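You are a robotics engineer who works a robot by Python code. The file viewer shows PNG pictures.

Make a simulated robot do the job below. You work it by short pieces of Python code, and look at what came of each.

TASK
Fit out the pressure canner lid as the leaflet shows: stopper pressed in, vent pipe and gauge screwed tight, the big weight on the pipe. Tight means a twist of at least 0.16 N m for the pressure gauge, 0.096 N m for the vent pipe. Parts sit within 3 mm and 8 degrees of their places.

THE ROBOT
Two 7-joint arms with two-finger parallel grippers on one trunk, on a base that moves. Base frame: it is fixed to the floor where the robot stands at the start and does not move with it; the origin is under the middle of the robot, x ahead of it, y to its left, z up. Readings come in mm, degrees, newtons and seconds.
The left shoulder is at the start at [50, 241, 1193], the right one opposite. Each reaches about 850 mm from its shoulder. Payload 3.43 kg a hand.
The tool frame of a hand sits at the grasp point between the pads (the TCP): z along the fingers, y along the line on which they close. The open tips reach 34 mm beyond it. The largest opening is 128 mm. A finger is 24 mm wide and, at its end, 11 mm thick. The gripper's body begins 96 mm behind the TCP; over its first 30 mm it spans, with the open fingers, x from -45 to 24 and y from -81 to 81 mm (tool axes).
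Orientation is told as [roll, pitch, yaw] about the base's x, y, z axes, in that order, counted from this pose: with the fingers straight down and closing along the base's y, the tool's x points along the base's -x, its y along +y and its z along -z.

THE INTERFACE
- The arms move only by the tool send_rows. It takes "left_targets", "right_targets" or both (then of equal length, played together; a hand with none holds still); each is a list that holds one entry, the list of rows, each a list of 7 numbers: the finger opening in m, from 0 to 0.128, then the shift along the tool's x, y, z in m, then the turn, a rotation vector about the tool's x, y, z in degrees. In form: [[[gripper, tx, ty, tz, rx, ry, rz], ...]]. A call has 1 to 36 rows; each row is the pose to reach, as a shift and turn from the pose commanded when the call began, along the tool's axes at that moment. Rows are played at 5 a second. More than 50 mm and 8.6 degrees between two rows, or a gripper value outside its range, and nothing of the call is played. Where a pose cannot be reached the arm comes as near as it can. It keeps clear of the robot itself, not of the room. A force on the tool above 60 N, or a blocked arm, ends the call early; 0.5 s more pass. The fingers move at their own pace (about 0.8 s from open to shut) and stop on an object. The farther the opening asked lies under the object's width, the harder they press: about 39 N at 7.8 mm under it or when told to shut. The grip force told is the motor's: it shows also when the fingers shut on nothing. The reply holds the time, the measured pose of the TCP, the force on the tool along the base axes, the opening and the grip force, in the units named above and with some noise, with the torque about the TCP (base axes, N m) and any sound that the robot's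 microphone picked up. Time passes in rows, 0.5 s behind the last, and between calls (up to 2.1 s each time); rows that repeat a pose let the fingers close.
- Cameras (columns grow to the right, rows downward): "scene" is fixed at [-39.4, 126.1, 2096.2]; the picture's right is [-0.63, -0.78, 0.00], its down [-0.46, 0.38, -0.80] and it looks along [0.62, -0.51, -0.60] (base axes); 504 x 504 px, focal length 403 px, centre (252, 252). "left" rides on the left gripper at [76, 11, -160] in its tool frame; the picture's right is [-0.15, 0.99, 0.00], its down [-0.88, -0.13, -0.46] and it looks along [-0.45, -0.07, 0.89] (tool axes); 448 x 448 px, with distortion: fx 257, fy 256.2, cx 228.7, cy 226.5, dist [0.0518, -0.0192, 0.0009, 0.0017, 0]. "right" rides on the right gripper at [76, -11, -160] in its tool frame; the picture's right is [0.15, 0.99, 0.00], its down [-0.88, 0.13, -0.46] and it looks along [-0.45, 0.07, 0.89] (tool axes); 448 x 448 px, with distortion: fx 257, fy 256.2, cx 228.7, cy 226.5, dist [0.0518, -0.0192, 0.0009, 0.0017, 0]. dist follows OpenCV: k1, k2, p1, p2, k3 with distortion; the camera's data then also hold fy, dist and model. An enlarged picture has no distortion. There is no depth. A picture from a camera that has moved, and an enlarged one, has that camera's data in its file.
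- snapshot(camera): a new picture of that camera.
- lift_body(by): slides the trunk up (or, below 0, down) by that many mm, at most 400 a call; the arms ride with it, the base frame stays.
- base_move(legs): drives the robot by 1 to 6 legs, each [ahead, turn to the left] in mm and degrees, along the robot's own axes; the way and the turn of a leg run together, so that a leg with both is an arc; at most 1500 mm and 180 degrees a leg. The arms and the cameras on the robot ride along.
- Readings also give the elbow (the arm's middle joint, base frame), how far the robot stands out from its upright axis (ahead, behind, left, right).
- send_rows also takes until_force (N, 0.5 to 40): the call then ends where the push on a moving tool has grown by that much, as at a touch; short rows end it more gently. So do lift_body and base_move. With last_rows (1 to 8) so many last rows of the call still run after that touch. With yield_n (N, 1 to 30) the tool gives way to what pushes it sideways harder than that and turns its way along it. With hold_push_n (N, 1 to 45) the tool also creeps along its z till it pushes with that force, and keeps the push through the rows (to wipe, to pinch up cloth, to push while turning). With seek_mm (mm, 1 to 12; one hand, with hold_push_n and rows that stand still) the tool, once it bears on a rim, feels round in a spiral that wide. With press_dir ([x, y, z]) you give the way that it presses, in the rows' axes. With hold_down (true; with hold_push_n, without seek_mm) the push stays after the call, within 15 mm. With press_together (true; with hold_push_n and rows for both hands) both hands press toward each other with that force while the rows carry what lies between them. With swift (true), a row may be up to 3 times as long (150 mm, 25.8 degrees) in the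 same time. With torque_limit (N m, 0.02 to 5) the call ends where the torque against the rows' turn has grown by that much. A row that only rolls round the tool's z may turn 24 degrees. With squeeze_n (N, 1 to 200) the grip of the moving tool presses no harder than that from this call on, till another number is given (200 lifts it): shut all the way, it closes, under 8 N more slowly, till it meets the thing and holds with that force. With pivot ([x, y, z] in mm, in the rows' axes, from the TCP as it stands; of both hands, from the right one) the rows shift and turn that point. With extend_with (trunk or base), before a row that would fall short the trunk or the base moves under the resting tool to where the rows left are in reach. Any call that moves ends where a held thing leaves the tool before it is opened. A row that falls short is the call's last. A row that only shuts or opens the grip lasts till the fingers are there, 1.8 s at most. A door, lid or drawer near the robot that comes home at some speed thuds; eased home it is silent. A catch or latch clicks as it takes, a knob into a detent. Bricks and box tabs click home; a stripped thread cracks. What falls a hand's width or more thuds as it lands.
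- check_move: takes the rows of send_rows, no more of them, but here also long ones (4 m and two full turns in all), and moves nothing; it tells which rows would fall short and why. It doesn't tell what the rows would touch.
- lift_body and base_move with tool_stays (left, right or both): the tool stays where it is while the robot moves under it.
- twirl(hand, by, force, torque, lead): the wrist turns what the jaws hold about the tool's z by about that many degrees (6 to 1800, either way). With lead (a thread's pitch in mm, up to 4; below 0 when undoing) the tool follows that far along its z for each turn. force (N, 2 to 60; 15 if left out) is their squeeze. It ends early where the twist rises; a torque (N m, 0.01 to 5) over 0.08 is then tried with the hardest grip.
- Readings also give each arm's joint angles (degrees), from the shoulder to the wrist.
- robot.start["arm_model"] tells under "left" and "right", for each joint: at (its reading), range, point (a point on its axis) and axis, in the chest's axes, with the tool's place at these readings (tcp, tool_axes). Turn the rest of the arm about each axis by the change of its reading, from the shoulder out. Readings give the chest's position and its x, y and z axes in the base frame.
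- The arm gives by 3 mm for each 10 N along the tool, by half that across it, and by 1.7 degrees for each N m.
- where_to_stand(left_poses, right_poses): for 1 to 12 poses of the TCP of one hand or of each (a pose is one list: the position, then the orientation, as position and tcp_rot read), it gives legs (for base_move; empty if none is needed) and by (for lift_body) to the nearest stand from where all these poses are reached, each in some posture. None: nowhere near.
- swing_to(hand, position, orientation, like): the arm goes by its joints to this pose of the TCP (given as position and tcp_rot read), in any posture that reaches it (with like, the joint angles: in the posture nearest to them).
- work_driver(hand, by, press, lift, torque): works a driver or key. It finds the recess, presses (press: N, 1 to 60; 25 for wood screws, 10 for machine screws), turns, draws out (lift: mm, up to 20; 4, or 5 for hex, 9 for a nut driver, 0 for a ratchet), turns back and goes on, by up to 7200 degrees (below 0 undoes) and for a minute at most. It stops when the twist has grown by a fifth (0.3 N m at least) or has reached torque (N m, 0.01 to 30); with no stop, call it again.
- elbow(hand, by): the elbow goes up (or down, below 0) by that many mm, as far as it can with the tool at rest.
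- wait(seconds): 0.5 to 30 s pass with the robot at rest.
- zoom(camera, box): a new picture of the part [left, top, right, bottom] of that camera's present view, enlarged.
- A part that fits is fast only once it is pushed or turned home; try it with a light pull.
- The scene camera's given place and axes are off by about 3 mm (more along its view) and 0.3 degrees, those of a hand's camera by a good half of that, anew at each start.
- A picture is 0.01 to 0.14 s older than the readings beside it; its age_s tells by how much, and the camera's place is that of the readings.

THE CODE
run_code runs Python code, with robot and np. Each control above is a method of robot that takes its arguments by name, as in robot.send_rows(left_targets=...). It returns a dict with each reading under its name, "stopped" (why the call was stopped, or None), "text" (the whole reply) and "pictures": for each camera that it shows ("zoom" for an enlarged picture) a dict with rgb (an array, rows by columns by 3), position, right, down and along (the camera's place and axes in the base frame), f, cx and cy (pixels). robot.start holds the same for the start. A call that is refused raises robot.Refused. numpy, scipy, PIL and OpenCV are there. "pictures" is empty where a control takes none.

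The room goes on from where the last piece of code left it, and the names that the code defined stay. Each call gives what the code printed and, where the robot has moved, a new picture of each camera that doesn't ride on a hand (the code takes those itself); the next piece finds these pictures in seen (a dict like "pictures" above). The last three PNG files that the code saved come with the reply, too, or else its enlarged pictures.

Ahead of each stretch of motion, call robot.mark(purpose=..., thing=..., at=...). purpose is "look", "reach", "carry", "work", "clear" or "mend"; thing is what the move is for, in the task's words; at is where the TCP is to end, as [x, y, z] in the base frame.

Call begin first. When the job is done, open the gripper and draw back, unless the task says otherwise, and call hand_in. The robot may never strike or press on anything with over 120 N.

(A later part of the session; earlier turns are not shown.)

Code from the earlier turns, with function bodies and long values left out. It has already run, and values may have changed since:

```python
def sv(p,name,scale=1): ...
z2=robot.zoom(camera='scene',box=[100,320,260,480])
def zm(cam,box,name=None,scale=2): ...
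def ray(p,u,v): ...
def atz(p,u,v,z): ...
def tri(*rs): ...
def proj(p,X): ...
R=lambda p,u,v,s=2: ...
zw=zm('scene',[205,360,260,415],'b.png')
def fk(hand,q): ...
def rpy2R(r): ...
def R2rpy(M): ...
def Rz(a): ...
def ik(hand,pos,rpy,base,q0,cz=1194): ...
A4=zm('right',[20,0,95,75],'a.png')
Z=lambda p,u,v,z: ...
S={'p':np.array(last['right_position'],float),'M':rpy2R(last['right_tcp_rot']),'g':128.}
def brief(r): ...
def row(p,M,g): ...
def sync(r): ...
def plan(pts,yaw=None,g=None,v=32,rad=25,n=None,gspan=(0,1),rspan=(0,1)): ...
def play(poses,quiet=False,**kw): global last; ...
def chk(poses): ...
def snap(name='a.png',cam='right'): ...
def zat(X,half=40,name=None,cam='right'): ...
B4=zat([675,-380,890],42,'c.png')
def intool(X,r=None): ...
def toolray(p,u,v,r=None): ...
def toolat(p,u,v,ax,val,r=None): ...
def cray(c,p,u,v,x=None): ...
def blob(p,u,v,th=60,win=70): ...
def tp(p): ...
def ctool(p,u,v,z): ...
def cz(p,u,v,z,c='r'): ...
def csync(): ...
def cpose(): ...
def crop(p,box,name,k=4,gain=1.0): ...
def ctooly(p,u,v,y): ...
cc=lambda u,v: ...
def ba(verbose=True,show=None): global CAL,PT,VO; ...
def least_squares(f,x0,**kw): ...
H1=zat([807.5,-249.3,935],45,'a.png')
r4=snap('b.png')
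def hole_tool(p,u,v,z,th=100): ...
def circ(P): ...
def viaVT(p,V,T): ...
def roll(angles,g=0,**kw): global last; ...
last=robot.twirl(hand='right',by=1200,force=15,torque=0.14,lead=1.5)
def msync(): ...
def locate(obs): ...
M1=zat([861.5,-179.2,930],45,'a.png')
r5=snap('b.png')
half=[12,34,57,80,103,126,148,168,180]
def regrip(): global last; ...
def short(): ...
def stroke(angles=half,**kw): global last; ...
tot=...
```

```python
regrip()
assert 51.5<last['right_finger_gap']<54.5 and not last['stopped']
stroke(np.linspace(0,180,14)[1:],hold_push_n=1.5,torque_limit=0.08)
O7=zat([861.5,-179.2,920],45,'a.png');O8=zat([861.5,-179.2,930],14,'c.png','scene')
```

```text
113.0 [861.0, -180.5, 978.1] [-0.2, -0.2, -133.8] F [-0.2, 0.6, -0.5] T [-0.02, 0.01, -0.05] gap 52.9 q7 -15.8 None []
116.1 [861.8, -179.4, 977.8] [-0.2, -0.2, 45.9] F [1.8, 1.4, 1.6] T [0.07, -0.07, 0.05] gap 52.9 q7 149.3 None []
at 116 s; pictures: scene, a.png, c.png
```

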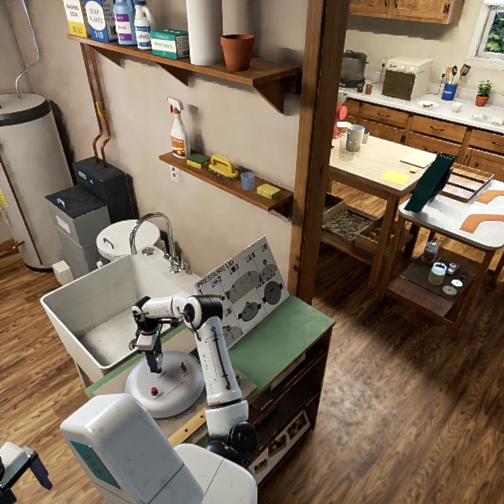

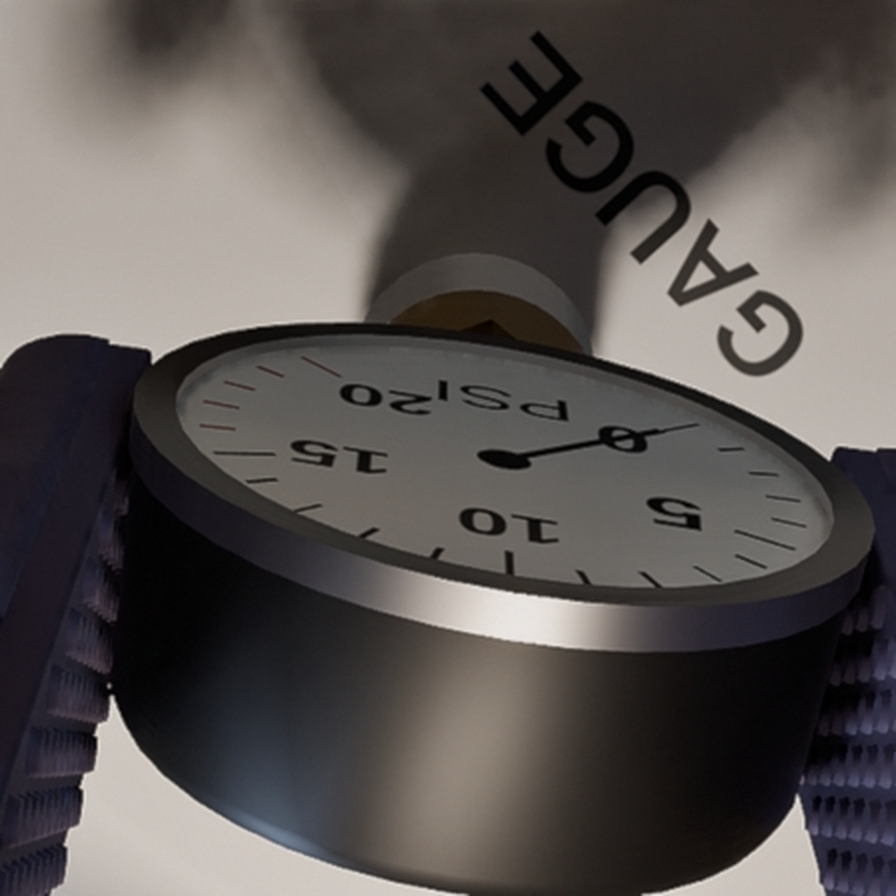

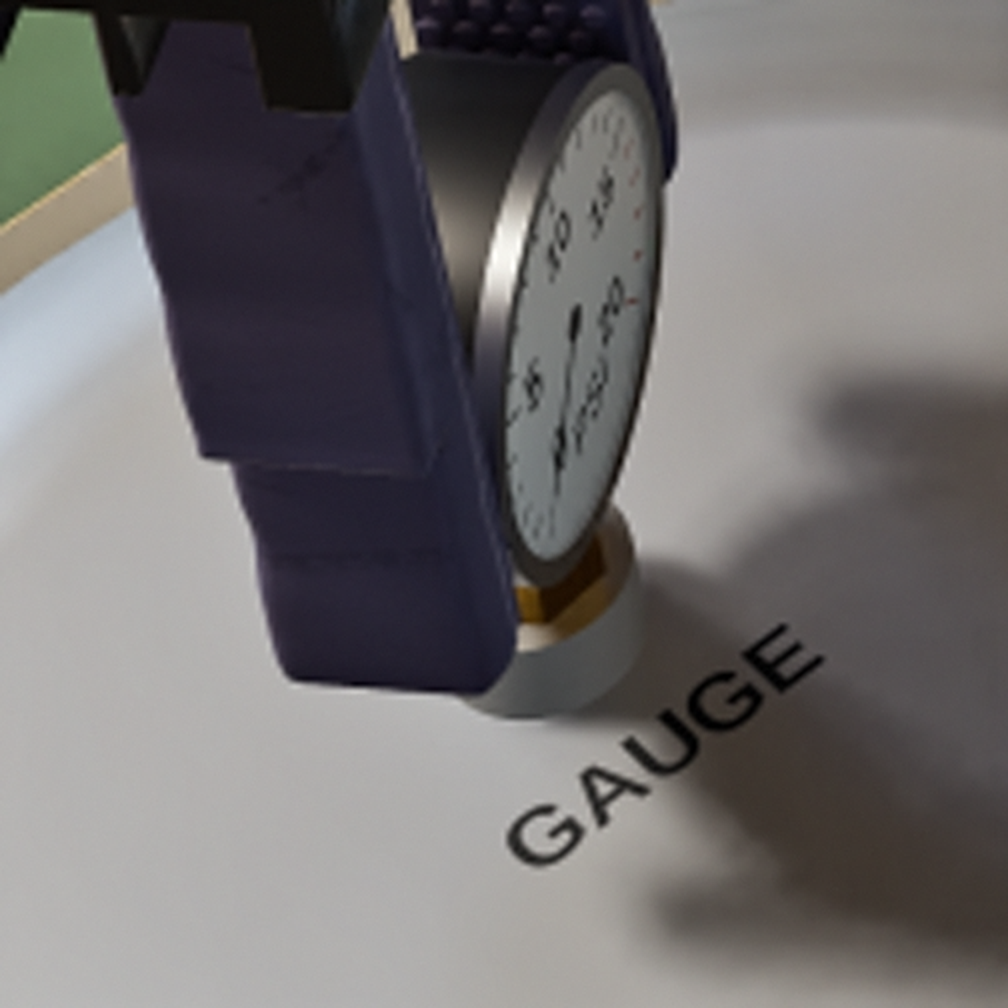

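```python
regrip()
assert 51.5<last['right_finger_gap']<54.5 and not last['stopped']
stroke(np.arange(1,31)*4.0,torque_limit=0.12)
O9=zat([861.5,-179.2,920],45,'a.png');O10=zat([861.5,-179.2,930],14,'c.png','scene')
```

```text
119.9 [861.1, -180.0, 976.4] [0.1, 0.0, -133.8] F [2.3, -1.6, 1.5] T [0.02, 0.02, 0.04] gap 53.2 q7 -15.7 None []
121.7 [861.0, -179.8, 976.3] [0.1, 0.1, -154.2] F [0.3, 0.3, 0.6] T [0.02, -0.01, -0.15] gap 53.0 q7 4.3 stopped in row 6 (right hand): the torque grew by the amount asked; the commanded pose is now the measured one []
at 122 s; pictures: scene, a.png, c.png
```

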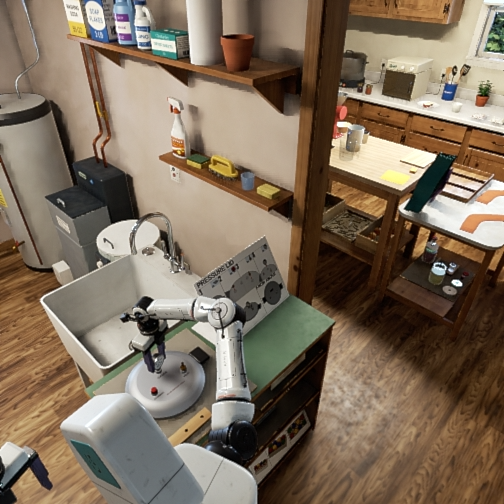

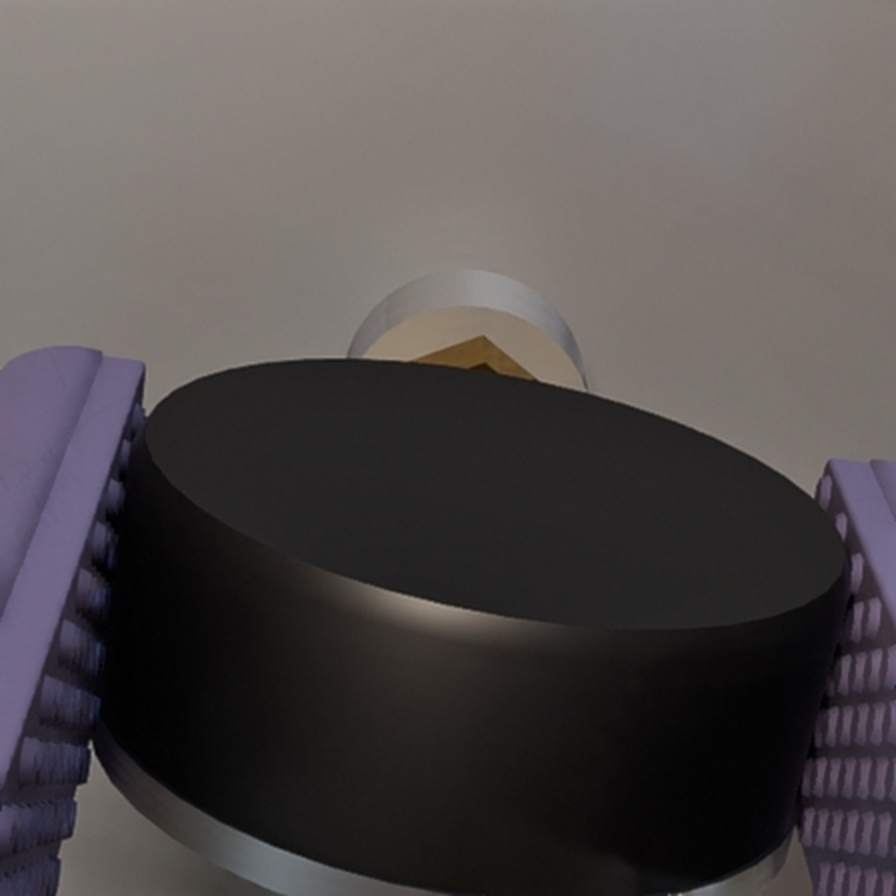

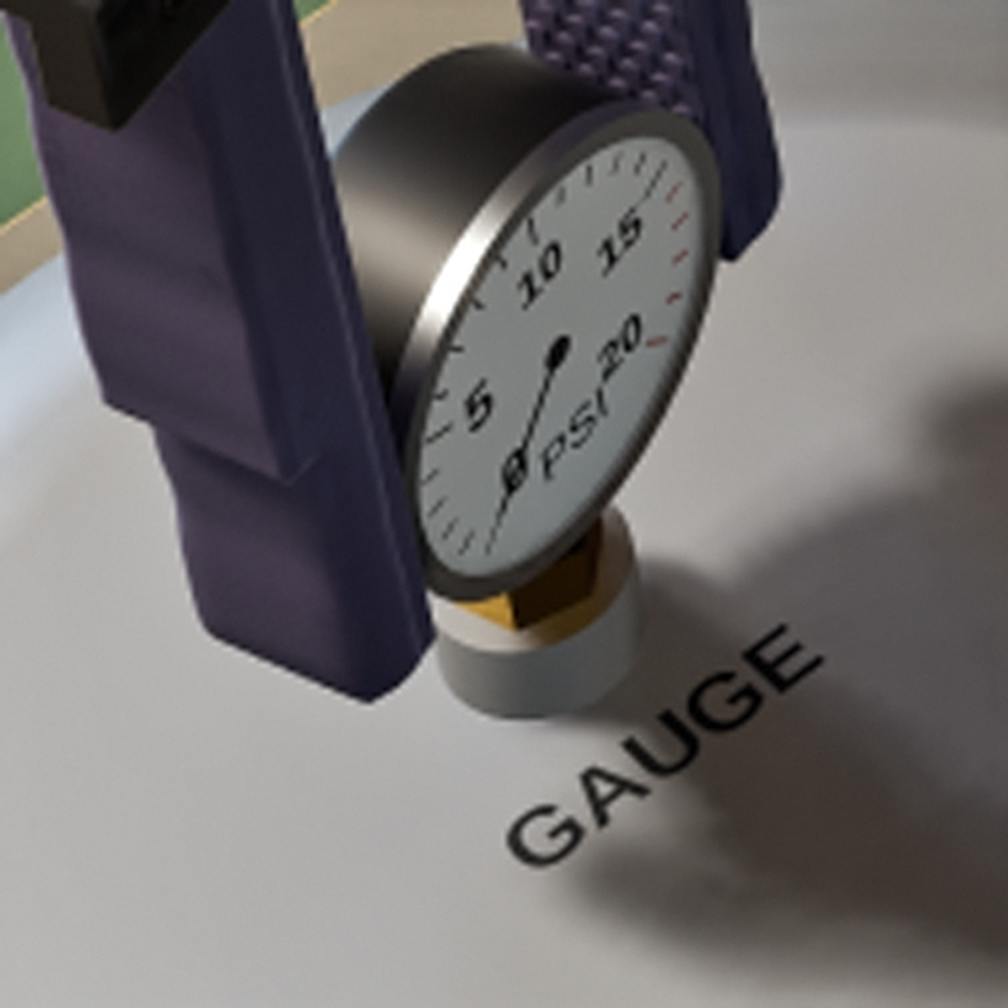

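```python
stroke([1.5,3,4.0])
brief(last)
```

```text
122.4 [861.0, -179.7, 976.3] [0.1, 0.0, -157.4] F [-0.5, -0.1, -0.9] T [-0.04, 0.04, 0.18] gap 53.0 q7 7.3 None []
time_s: 122.4
right_position: [861.0, -179.7, 976.3]
right_tcp_rot: [0.1, 0.0, -157.4]
right_force: [-0.5, -0.1, -0.9]
right_torque: [-0.04, 0.04, 0.18]
right_finger_gap: 53.0
right_grip_force: 38.9
right_joint angles: [-46.9, 124.1, 25.3, 78.0, -60.8, 70.7, 7.3]
right_elbow: [604.6, -306.3, 1305.6]
right joints allow a turn about the tool's z of: [180.0, -180.0] | stopped: None
at 122 s; pictures: scene
```

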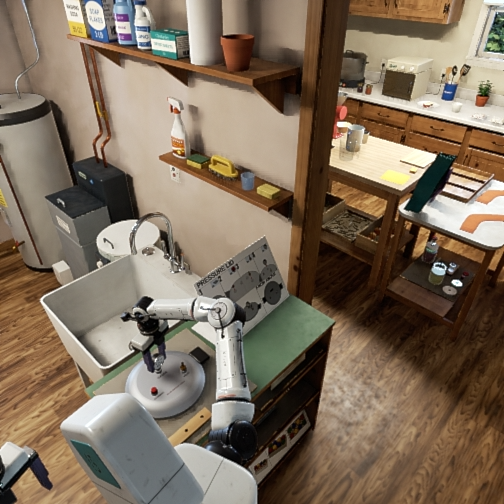

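```python
stroke([1.5,3,4.0])
```

```text
123.2 [861.0, -179.7, 976.3] [0.1, 0.0, -161.2] F [0.2, -0.6, 0.1] T [-0.01, 0.01, 0.22] gap 53.0 q7 11.0 None []
at 123 s; pictures: scene
```

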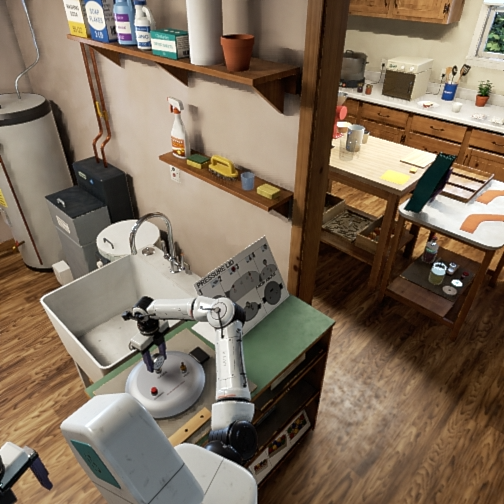

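```python
def hd(a,b): e=b-a;return np.degrees(np.arctan2(e[1],e[0]))-90
print('text',hd(cz(M1,333,108,902.5),cz(M1,619,145,902.5)),hd(cz(H1,457,100,902.5),cz(H1,668,148,902.5)))
print('handles',hd(cz(r5,122,150,900),cz(r5,812,240,900)),hd(cz(r4,240,282,900),cz(r4,876,420,900)))
P1=zat([861.5,-179.2,958],65,'a.png');r6=snap('b.png')
```

```text
text 7.4985904548337174 8.038919660982273
handles 7.920063385947131 8.185078944564424
at 123 s; pictures: a.png, b.png
```

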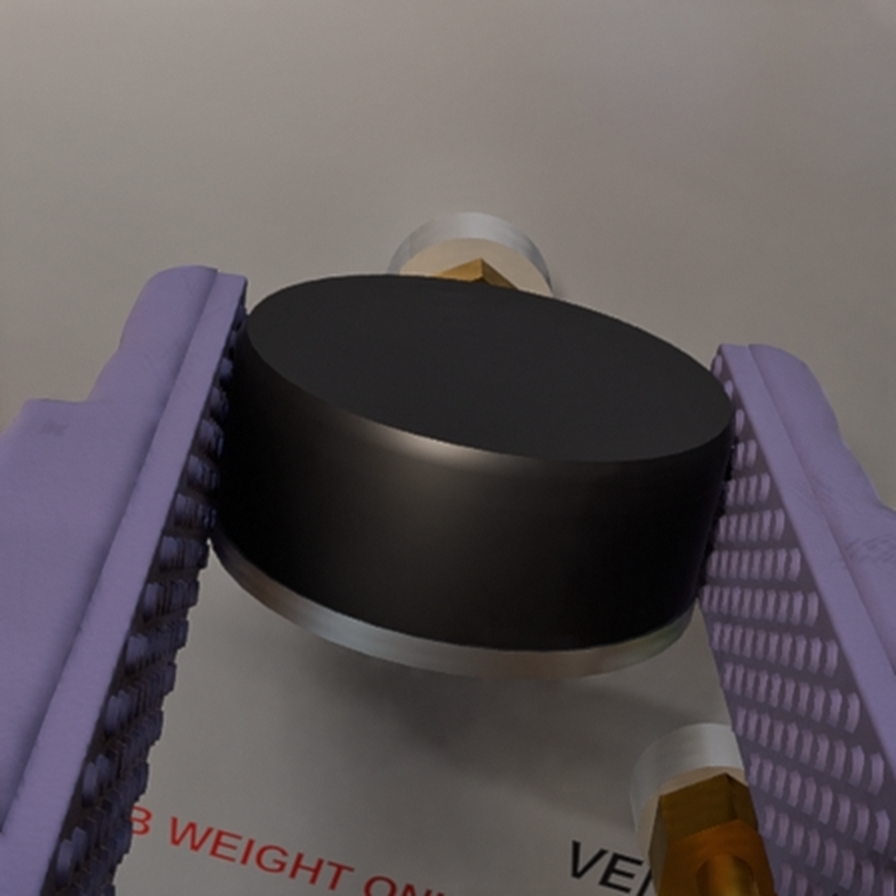

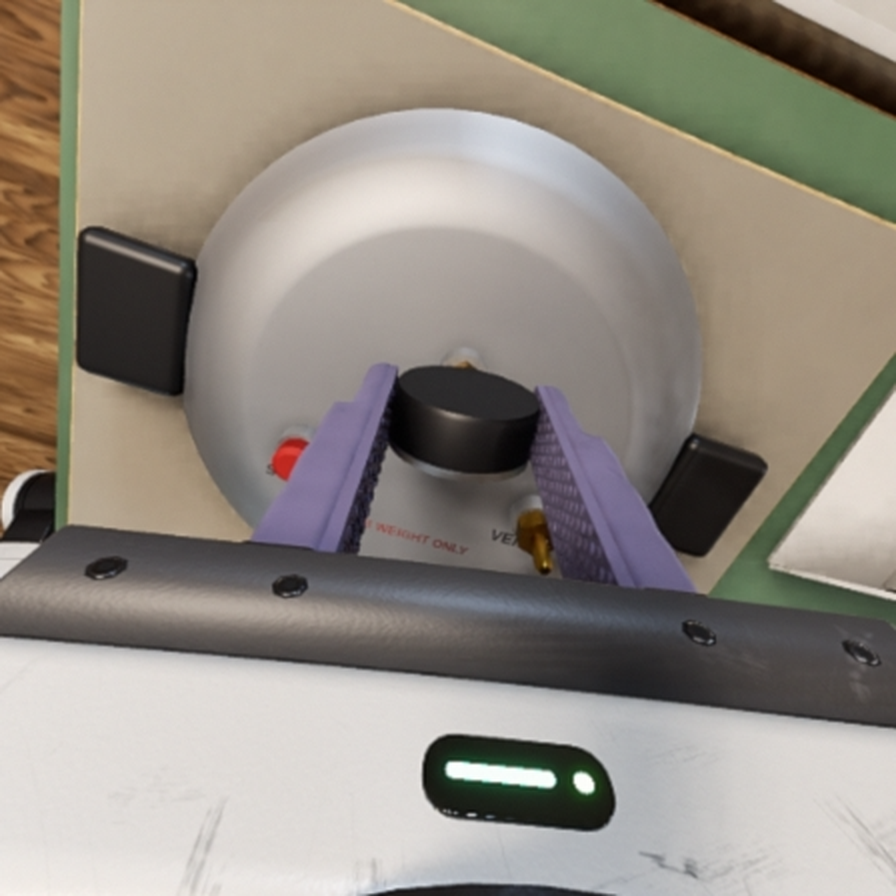

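```python
stroke([1.5,3,4.5,6.0]);cpose()
P2=zat([861.5,-179.2,930],14,'c.png','scene')
```

```text
124.3 [861.0, -179.6, 976.3] [0.1, 0.0, -167.1] F [-0.8, 0.3, -0.4] T [0.0, 0.03, 0.32] gap 53.0 q7 16.6 None []
cam tcp [ 860.55 -180.28  976.12] [   0.07    0.07 -167.13]
at 124 s; pictures: scene, c.png
```

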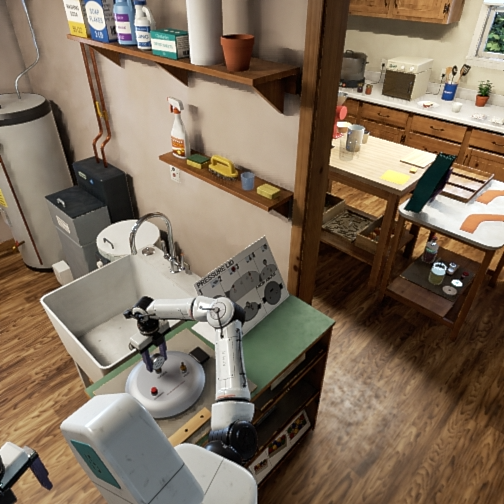

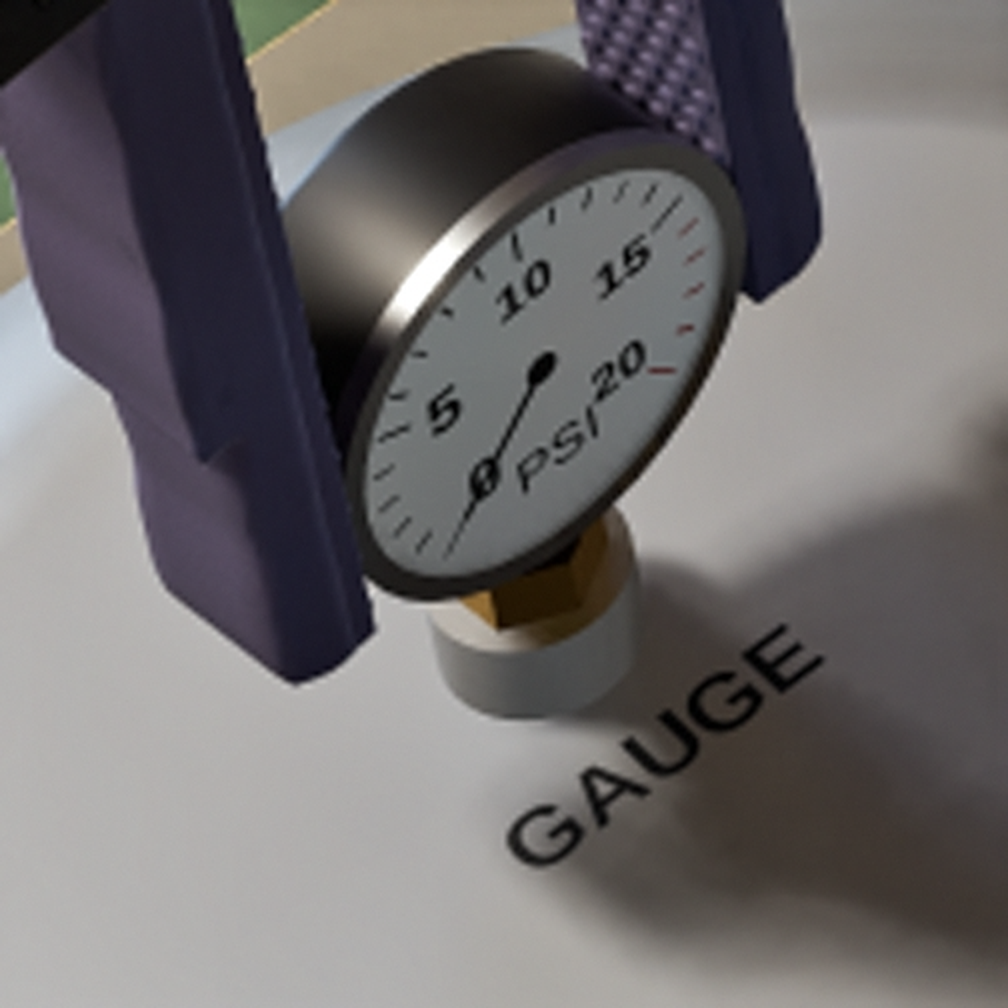

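```python
for z in (883,885,887):
    print(z,circ([cz(B4,u,v,z) for u,v in [(157,380),(200,293),(305,263),(450,312),(545,420),(571,520),(520,618),(430,644)]]),circ([cz(A4,u,v,z) for u,v in [(533,3),(585,95),(604,190),(570,290),(490,324),(400,300),(320,215)]]))
print('leaflet corner',cz(z2,787,200,850,'s'))
robot.mark(purpose='clear',thing='pressure gauge',at=[861,-180,1030])
last=robot.send_rows(right_targets=[[[.070,0,0,0,0,0,0]]]);short()
p=msync();S['g']=70
pl=plan([[p[0],p[1],1060],[677.6,-381,1030],[677.6,-381,945]],yaw=-167,g=58,rad=32,v=34,gspan=(0.3,0.7))
chk(pl)
robot.mark(purpose='reach',thing='big weight',at=[677.6,-381,902])
play(pl);cpose()
Q1=zat([677.6,-381,890],50,'a.png');Q2=zat([830,-190,935],30,'c.png','scene')
```

```text
883 (array([ 679.04, -382.13,  883.  ]), np.float64(34.269010311417254)) (array([ 678.21, -381.56,  883.  ]), np.float64(33.73425324175891))
885 (array([ 678.04, -380.82,  885.  ]), np.float64(33.97693323856631)) (array([ 677.99, -380.46,  885.  ]), np.float64(33.576527752719585))
887 (array([ 677.04, -379.52,  887.  ]), np.float64(33.68485616574918)) (array([ 677.76, -379.36,  887.  ]), np.float64(33.418802263681656))
Traceback (most recent call last):
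  File "code18", line 39, in cz
    o,d=cray(c,p,u,v);return o+d*(z-o[2])/d[2]
        ~~~~^^^^^^^^^
  File "code13", line 23, in cray
    o,d=R(p,u,v);C=np.array([p['right'],p['down'],p['along']]).T
        ~^^^^^^^
  File "code4", line 2, in <lambda>
    R=lambda p,u,v,s=2: ray(p,u/s-0.0,v/s-0.0)
                        ~~~^^^^^^^^^^^^^^^^^^^
  File "code3", line 11, in ray
    x=(u-p['cx'])/p['f'];y=(v-p['cy'])/p.get('fy',p['f'])
         ~^^^^^^
KeyError: 'cx'
at 124 s; pictures: none, as the robot has not moved
```

```python
lc=cz(z2['pictures']['zoom'],787,200,850,'s');print('leaflet corner',lc);assert np.linalg.norm(lc[:2]-[678,-381])>120
robot.mark(purpose='clear',thing='pressure gauge',at=[861,-180,1030])
last=robot.send_rows(right_targets=[[[.070,0,0,0,0,0,0]]]);short()
p=msync();S['g']=70
pl=plan([[p[0],p[1],1060],[678,-380.7,1030],[678,-380.7,945]],yaw=-167,g=58,rad=32,v=34,gspan=(0.3,0.7))
chk(pl)
robot.mark(purpose='reach',thing='big weight',at=[678,-380.7,902])
play(pl);cpose()
Q1=zat([677.6,-381,890],50,'a.png');Q2=zat([830,-190,935],30,'c.png','scene')
```

```text
leaflet corner [ 820.89 -437.    850.  ]
125.1 [861.0, -179.7, 976.2] [0.1, 0.0, -167.5] F [-0.1, -0.4, -0.7] T [0.0, 0.03, 0.02] gap 70.0 q7 17.1 None []
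every row is in reach
time_s: 129.2
right_position: [678.0, -380.0, 945.0]
right_tcp_rot: [0.1, 0.0, -167.4]
right_force: [0.6, -0.5, 0.0]
right_torque: [-0.01, -0.03, 0.02]
right_finger_gap: 57.9
right_grip_force: 0.0
right_joint angles: [40.9, 120.2, -65.9, 107.5, -73.1, 64.7, 2.4]
right_elbow: [410.8, -433.8, 1303.0]
right joints allow a turn about the tool's z of: [220.0, -170.0] | stopped: None
cmd [ 678.  -380.7  945. ] [   0.    0. -167.]
cam tcp [ 677.85 -378.59  943.44] [   0.05   -0.1  -167.42]
at 129 s; pictures: scene, a.png, c.png
```

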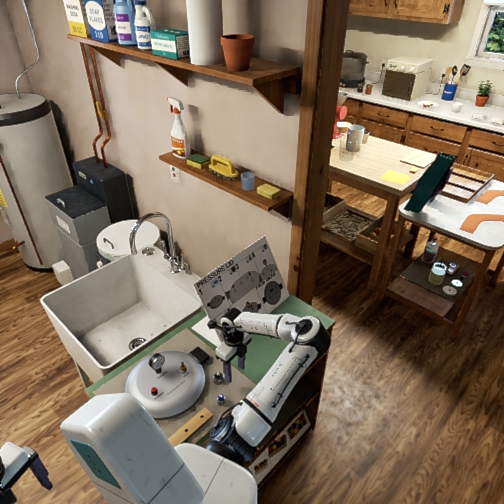

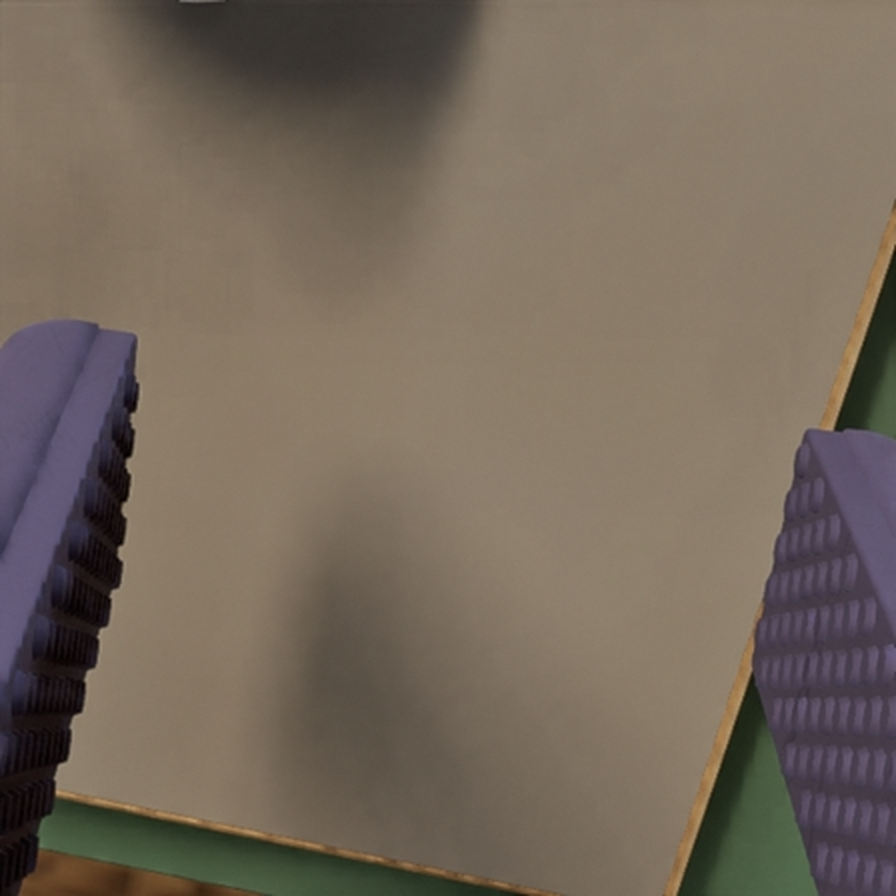

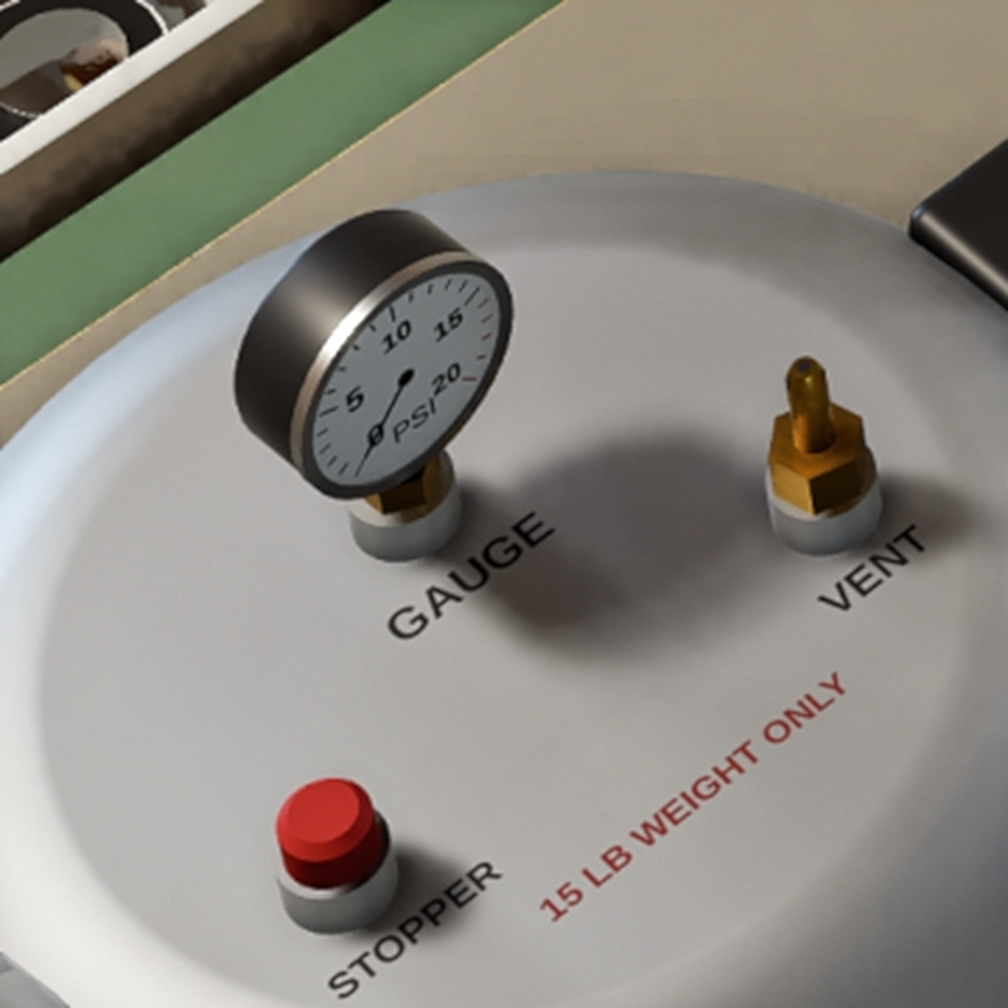

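```python
r7=snap('a.png');Q3=zm('scene',[190,345,260,415],'b.png');print(last['text'])
Q4=zm('scene',[180,225,320,365],'c.png')
```

```text
time_s: 129.2
left_position: [502.4, 280.7, 1219.0]
left_tcp_rot: [0.0, 0.0, 26.3]
left_force: [0.0, -0.3, 0.0]
left_torque: [0.0, 0.05, -0.02]
left_finger_gap: 128.0
left_grip_force: 0.2
left_joint angles: [116.7, 23.2, -73.0, 95.2, -60.7, 113.0, -98.1]
left_elbow: [335.2, 493.8, 1329.9]
right_position: [678.0, -380.0, 945.0]
right_tcp_rot: [0.1, 0.0, -167.4]
right_force: [0.6, -0.5, 0.0]
right_torque: [-0.01, -0.03, 0.02]
right_finger_gap: 57.9
right_grip_force: 0.0
right_joint angles: [40.9, 120.2, -65.9, 107.5, -73.1, 64.7, 2.4]
right_elbow: [410.8, -433.8, 1303.0]
right joints allow a turn about the tool's z of: [220.0, -170.0]
trunk travel left (down, up): [-364.0, 37.0]
robot x, y, heading: [209.5, 50.6, 26.3]
stands out: [409.0, 280.0, 411.0, 660.0]
chest position: [210.5, 48.4, 1193.1]
chest axes: [[0.8969, 0.4423, 0.0], [-0.4423, 0.8969, -0.0001], [0.0, 0.0, 1.0]]
at 129 s; pictures: a.png, b.png, c.png
```

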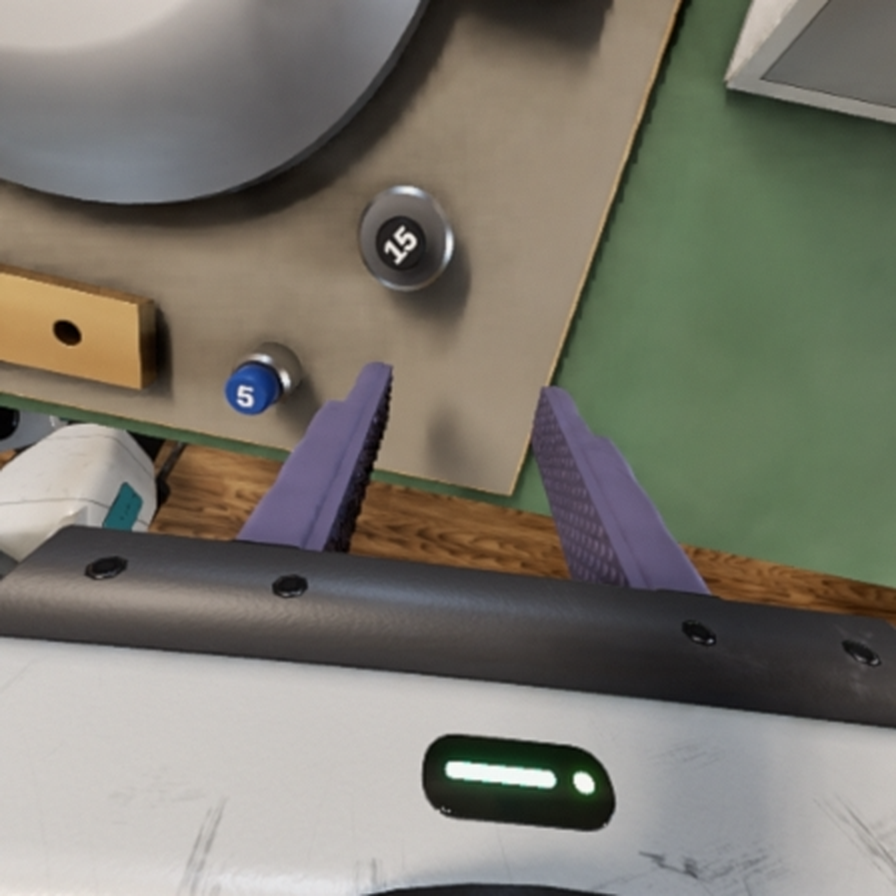

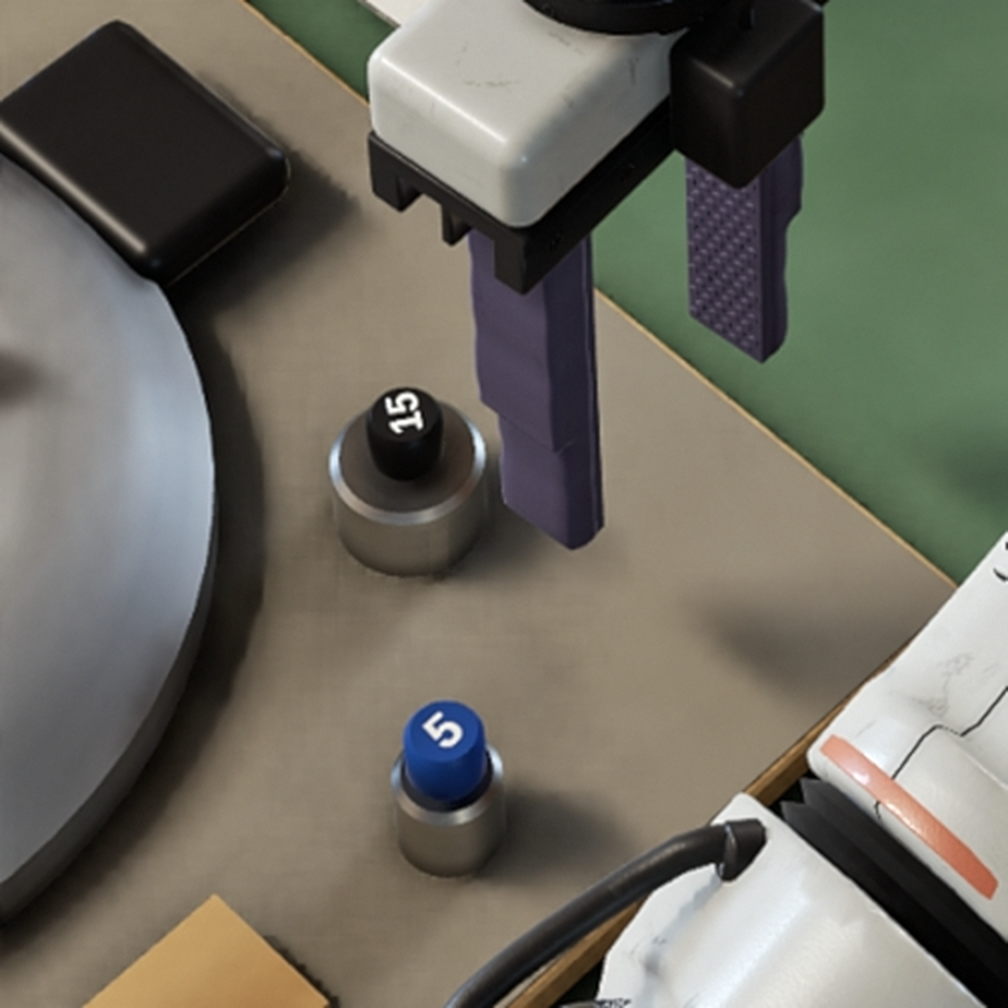

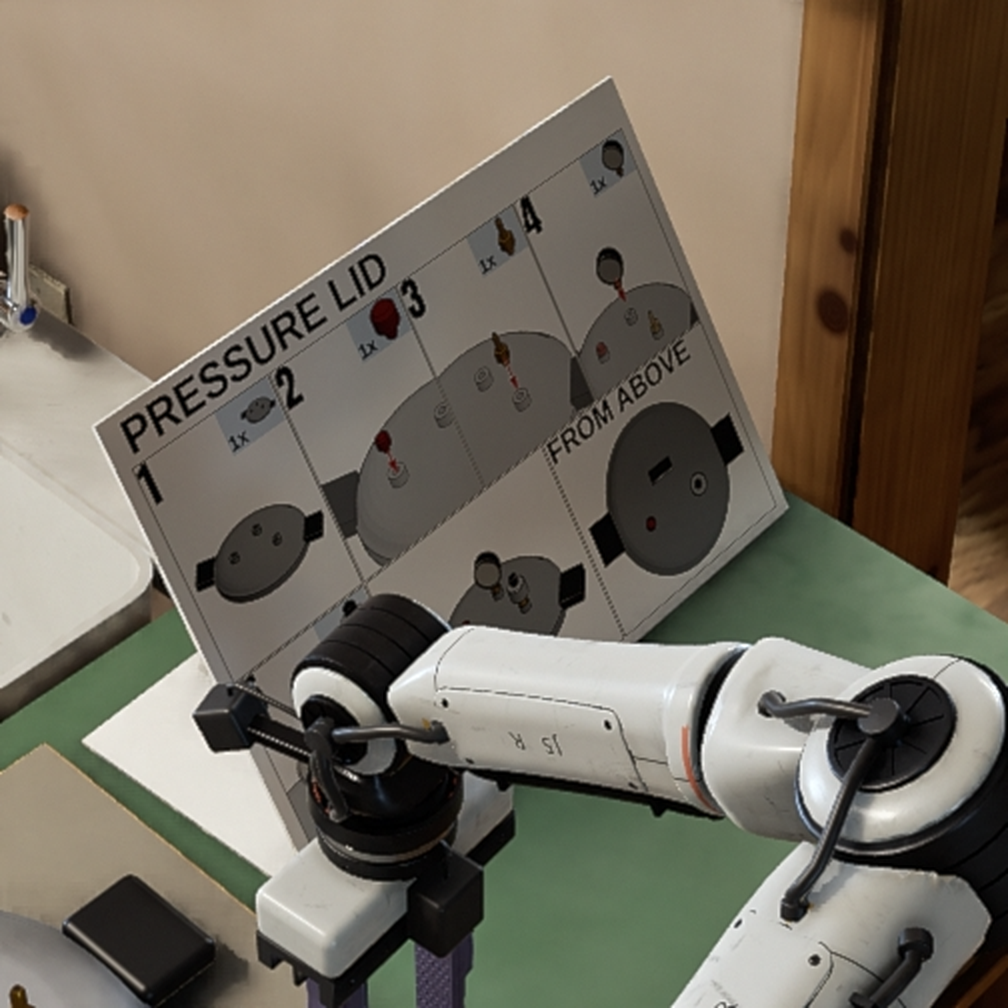

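```python
Q5=zm('right',[168,85,238,155],'a.png')
print(cz(r7,401,243,901.3),cz(Q3,403,412,901.3,'s'),'w5',cz(Q3,444,728,901,'s'),cz(zw,290,652,901,'s'))
```

```text
[ 724.79 -335.98  901.3 ] [ 722.02 -337.85  901.3 ] w5 [ 644.18 -294.89  901.  ] [ 644.14 -294.81  901.  ]
at 129 s; pictures: a.png
```

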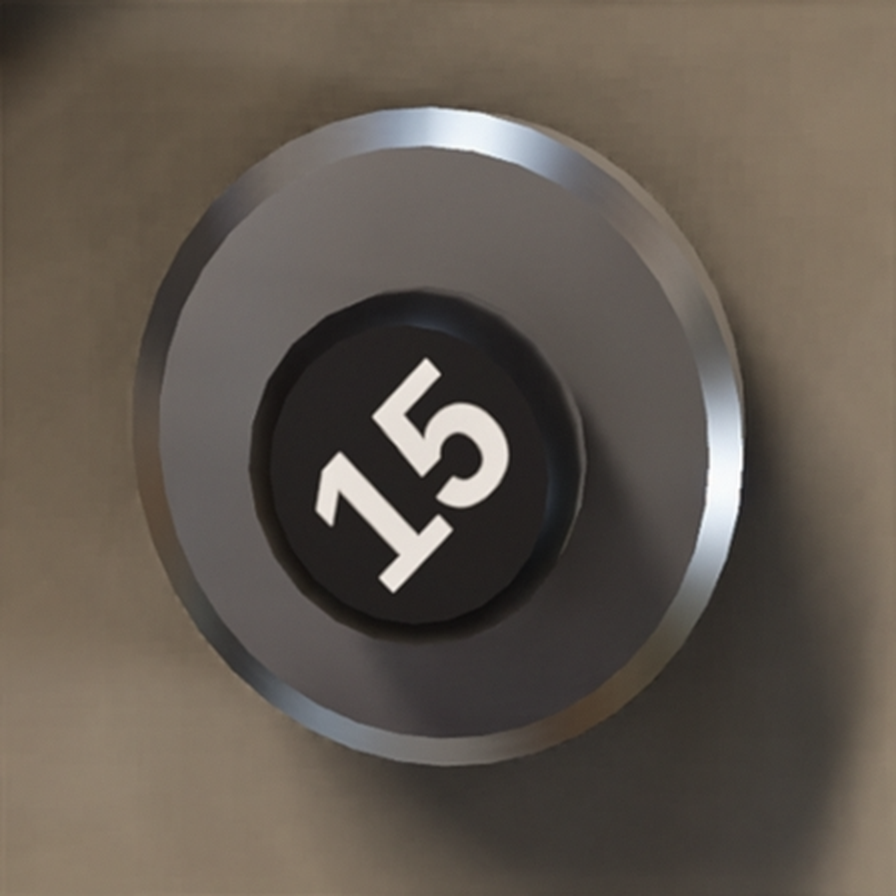

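```python
c,d=circ([cz(Q5,u,v,885) for u,v in [(430,146),(160,430),(707,455),(440,737),(240,222),(625,235)]]);print(c,d,cz(Q5,409,474,901.3))
off=c-tp(Q5)[0];W=S['p'][:2]+off[:2];print(W)
robot.mark(purpose='mend',thing='big weight',at=[W[0],W[1],930])
play(plan([[W[0],W[1],955],[W[0],W[1],932]],yaw=-135,g=54,rad=15,n=7,rspan=(0,0.9)));cpose()
Q6=zat([W[0],W[1],890],50,'a.png')
```

```text
[ 723.94 -335.77  885.  ] 33.678744949276314 [ 724.11 -335.79  901.3 ]
[ 724.1  -337.79]
time_s: 131.2
right_position: [723.8, -336.8, 932.1]
right_tcp_rot: [0.0, -0.1, -135.1]
right_force: [0.8, 0.5, -0.4]
right_torque: [0.02, -0.02, 0.0]
right_finger_gap: 54.8
right_grip_force: 0.1
right_joint angles: [40.1, 108.1, -57.8, 103.1, -79.8, 71.5, -21.0]
right_elbow: [455.5, -432.6, 1261.9]
right joints allow a turn about the tool's z of: [190.0, -150.0] | stopped: None
cmd [ 724.1  -337.79  932.  ] [   0.    0. -135.]
cam tcp [ 724.07 -337.09  931.56] [  -0.     -0.27 -135.22]
at 131 s; pictures: scene, a.png
```

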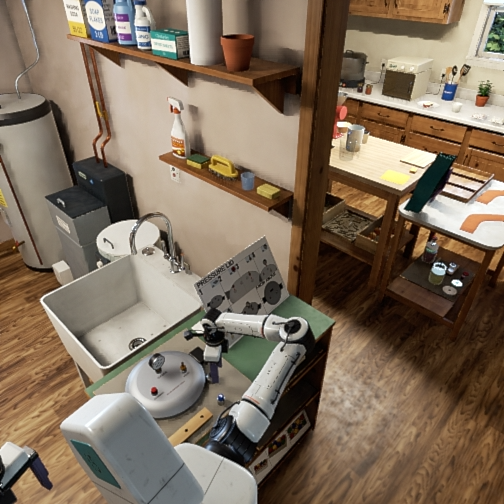

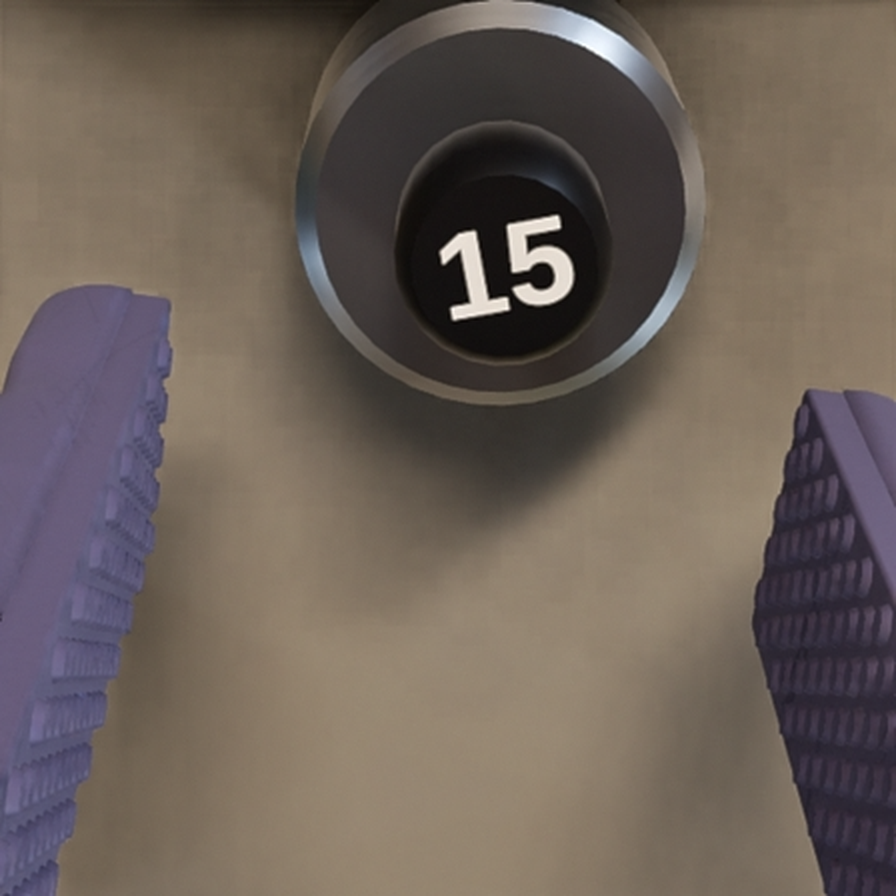

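```python
print(circ([cz(Q6,u,v,885) for u,v in [(500,28),(318,205),(686,210),(503,391)]]))
last=robot.wait(seconds=0.5);short()
Q7=zat([W[0],W[1],890],50,'a.png');r8=snap('b.png');Q8=zm('scene',[180,340,250,410],'c.png')
```

```text
(array([ 738.02, -323.13,  885.  ]), np.float64(33.580260597685495))
131.7 [723.6, -336.6, 931.9] [0.0, -0.1, -135.1] F [0.3, 0.0, 0.7] T [0.0, -0.02, -0.05] gap 54.8 q7 -21.0 None []
at 132 s; pictures: scene, a.png, b.png, c.png
```

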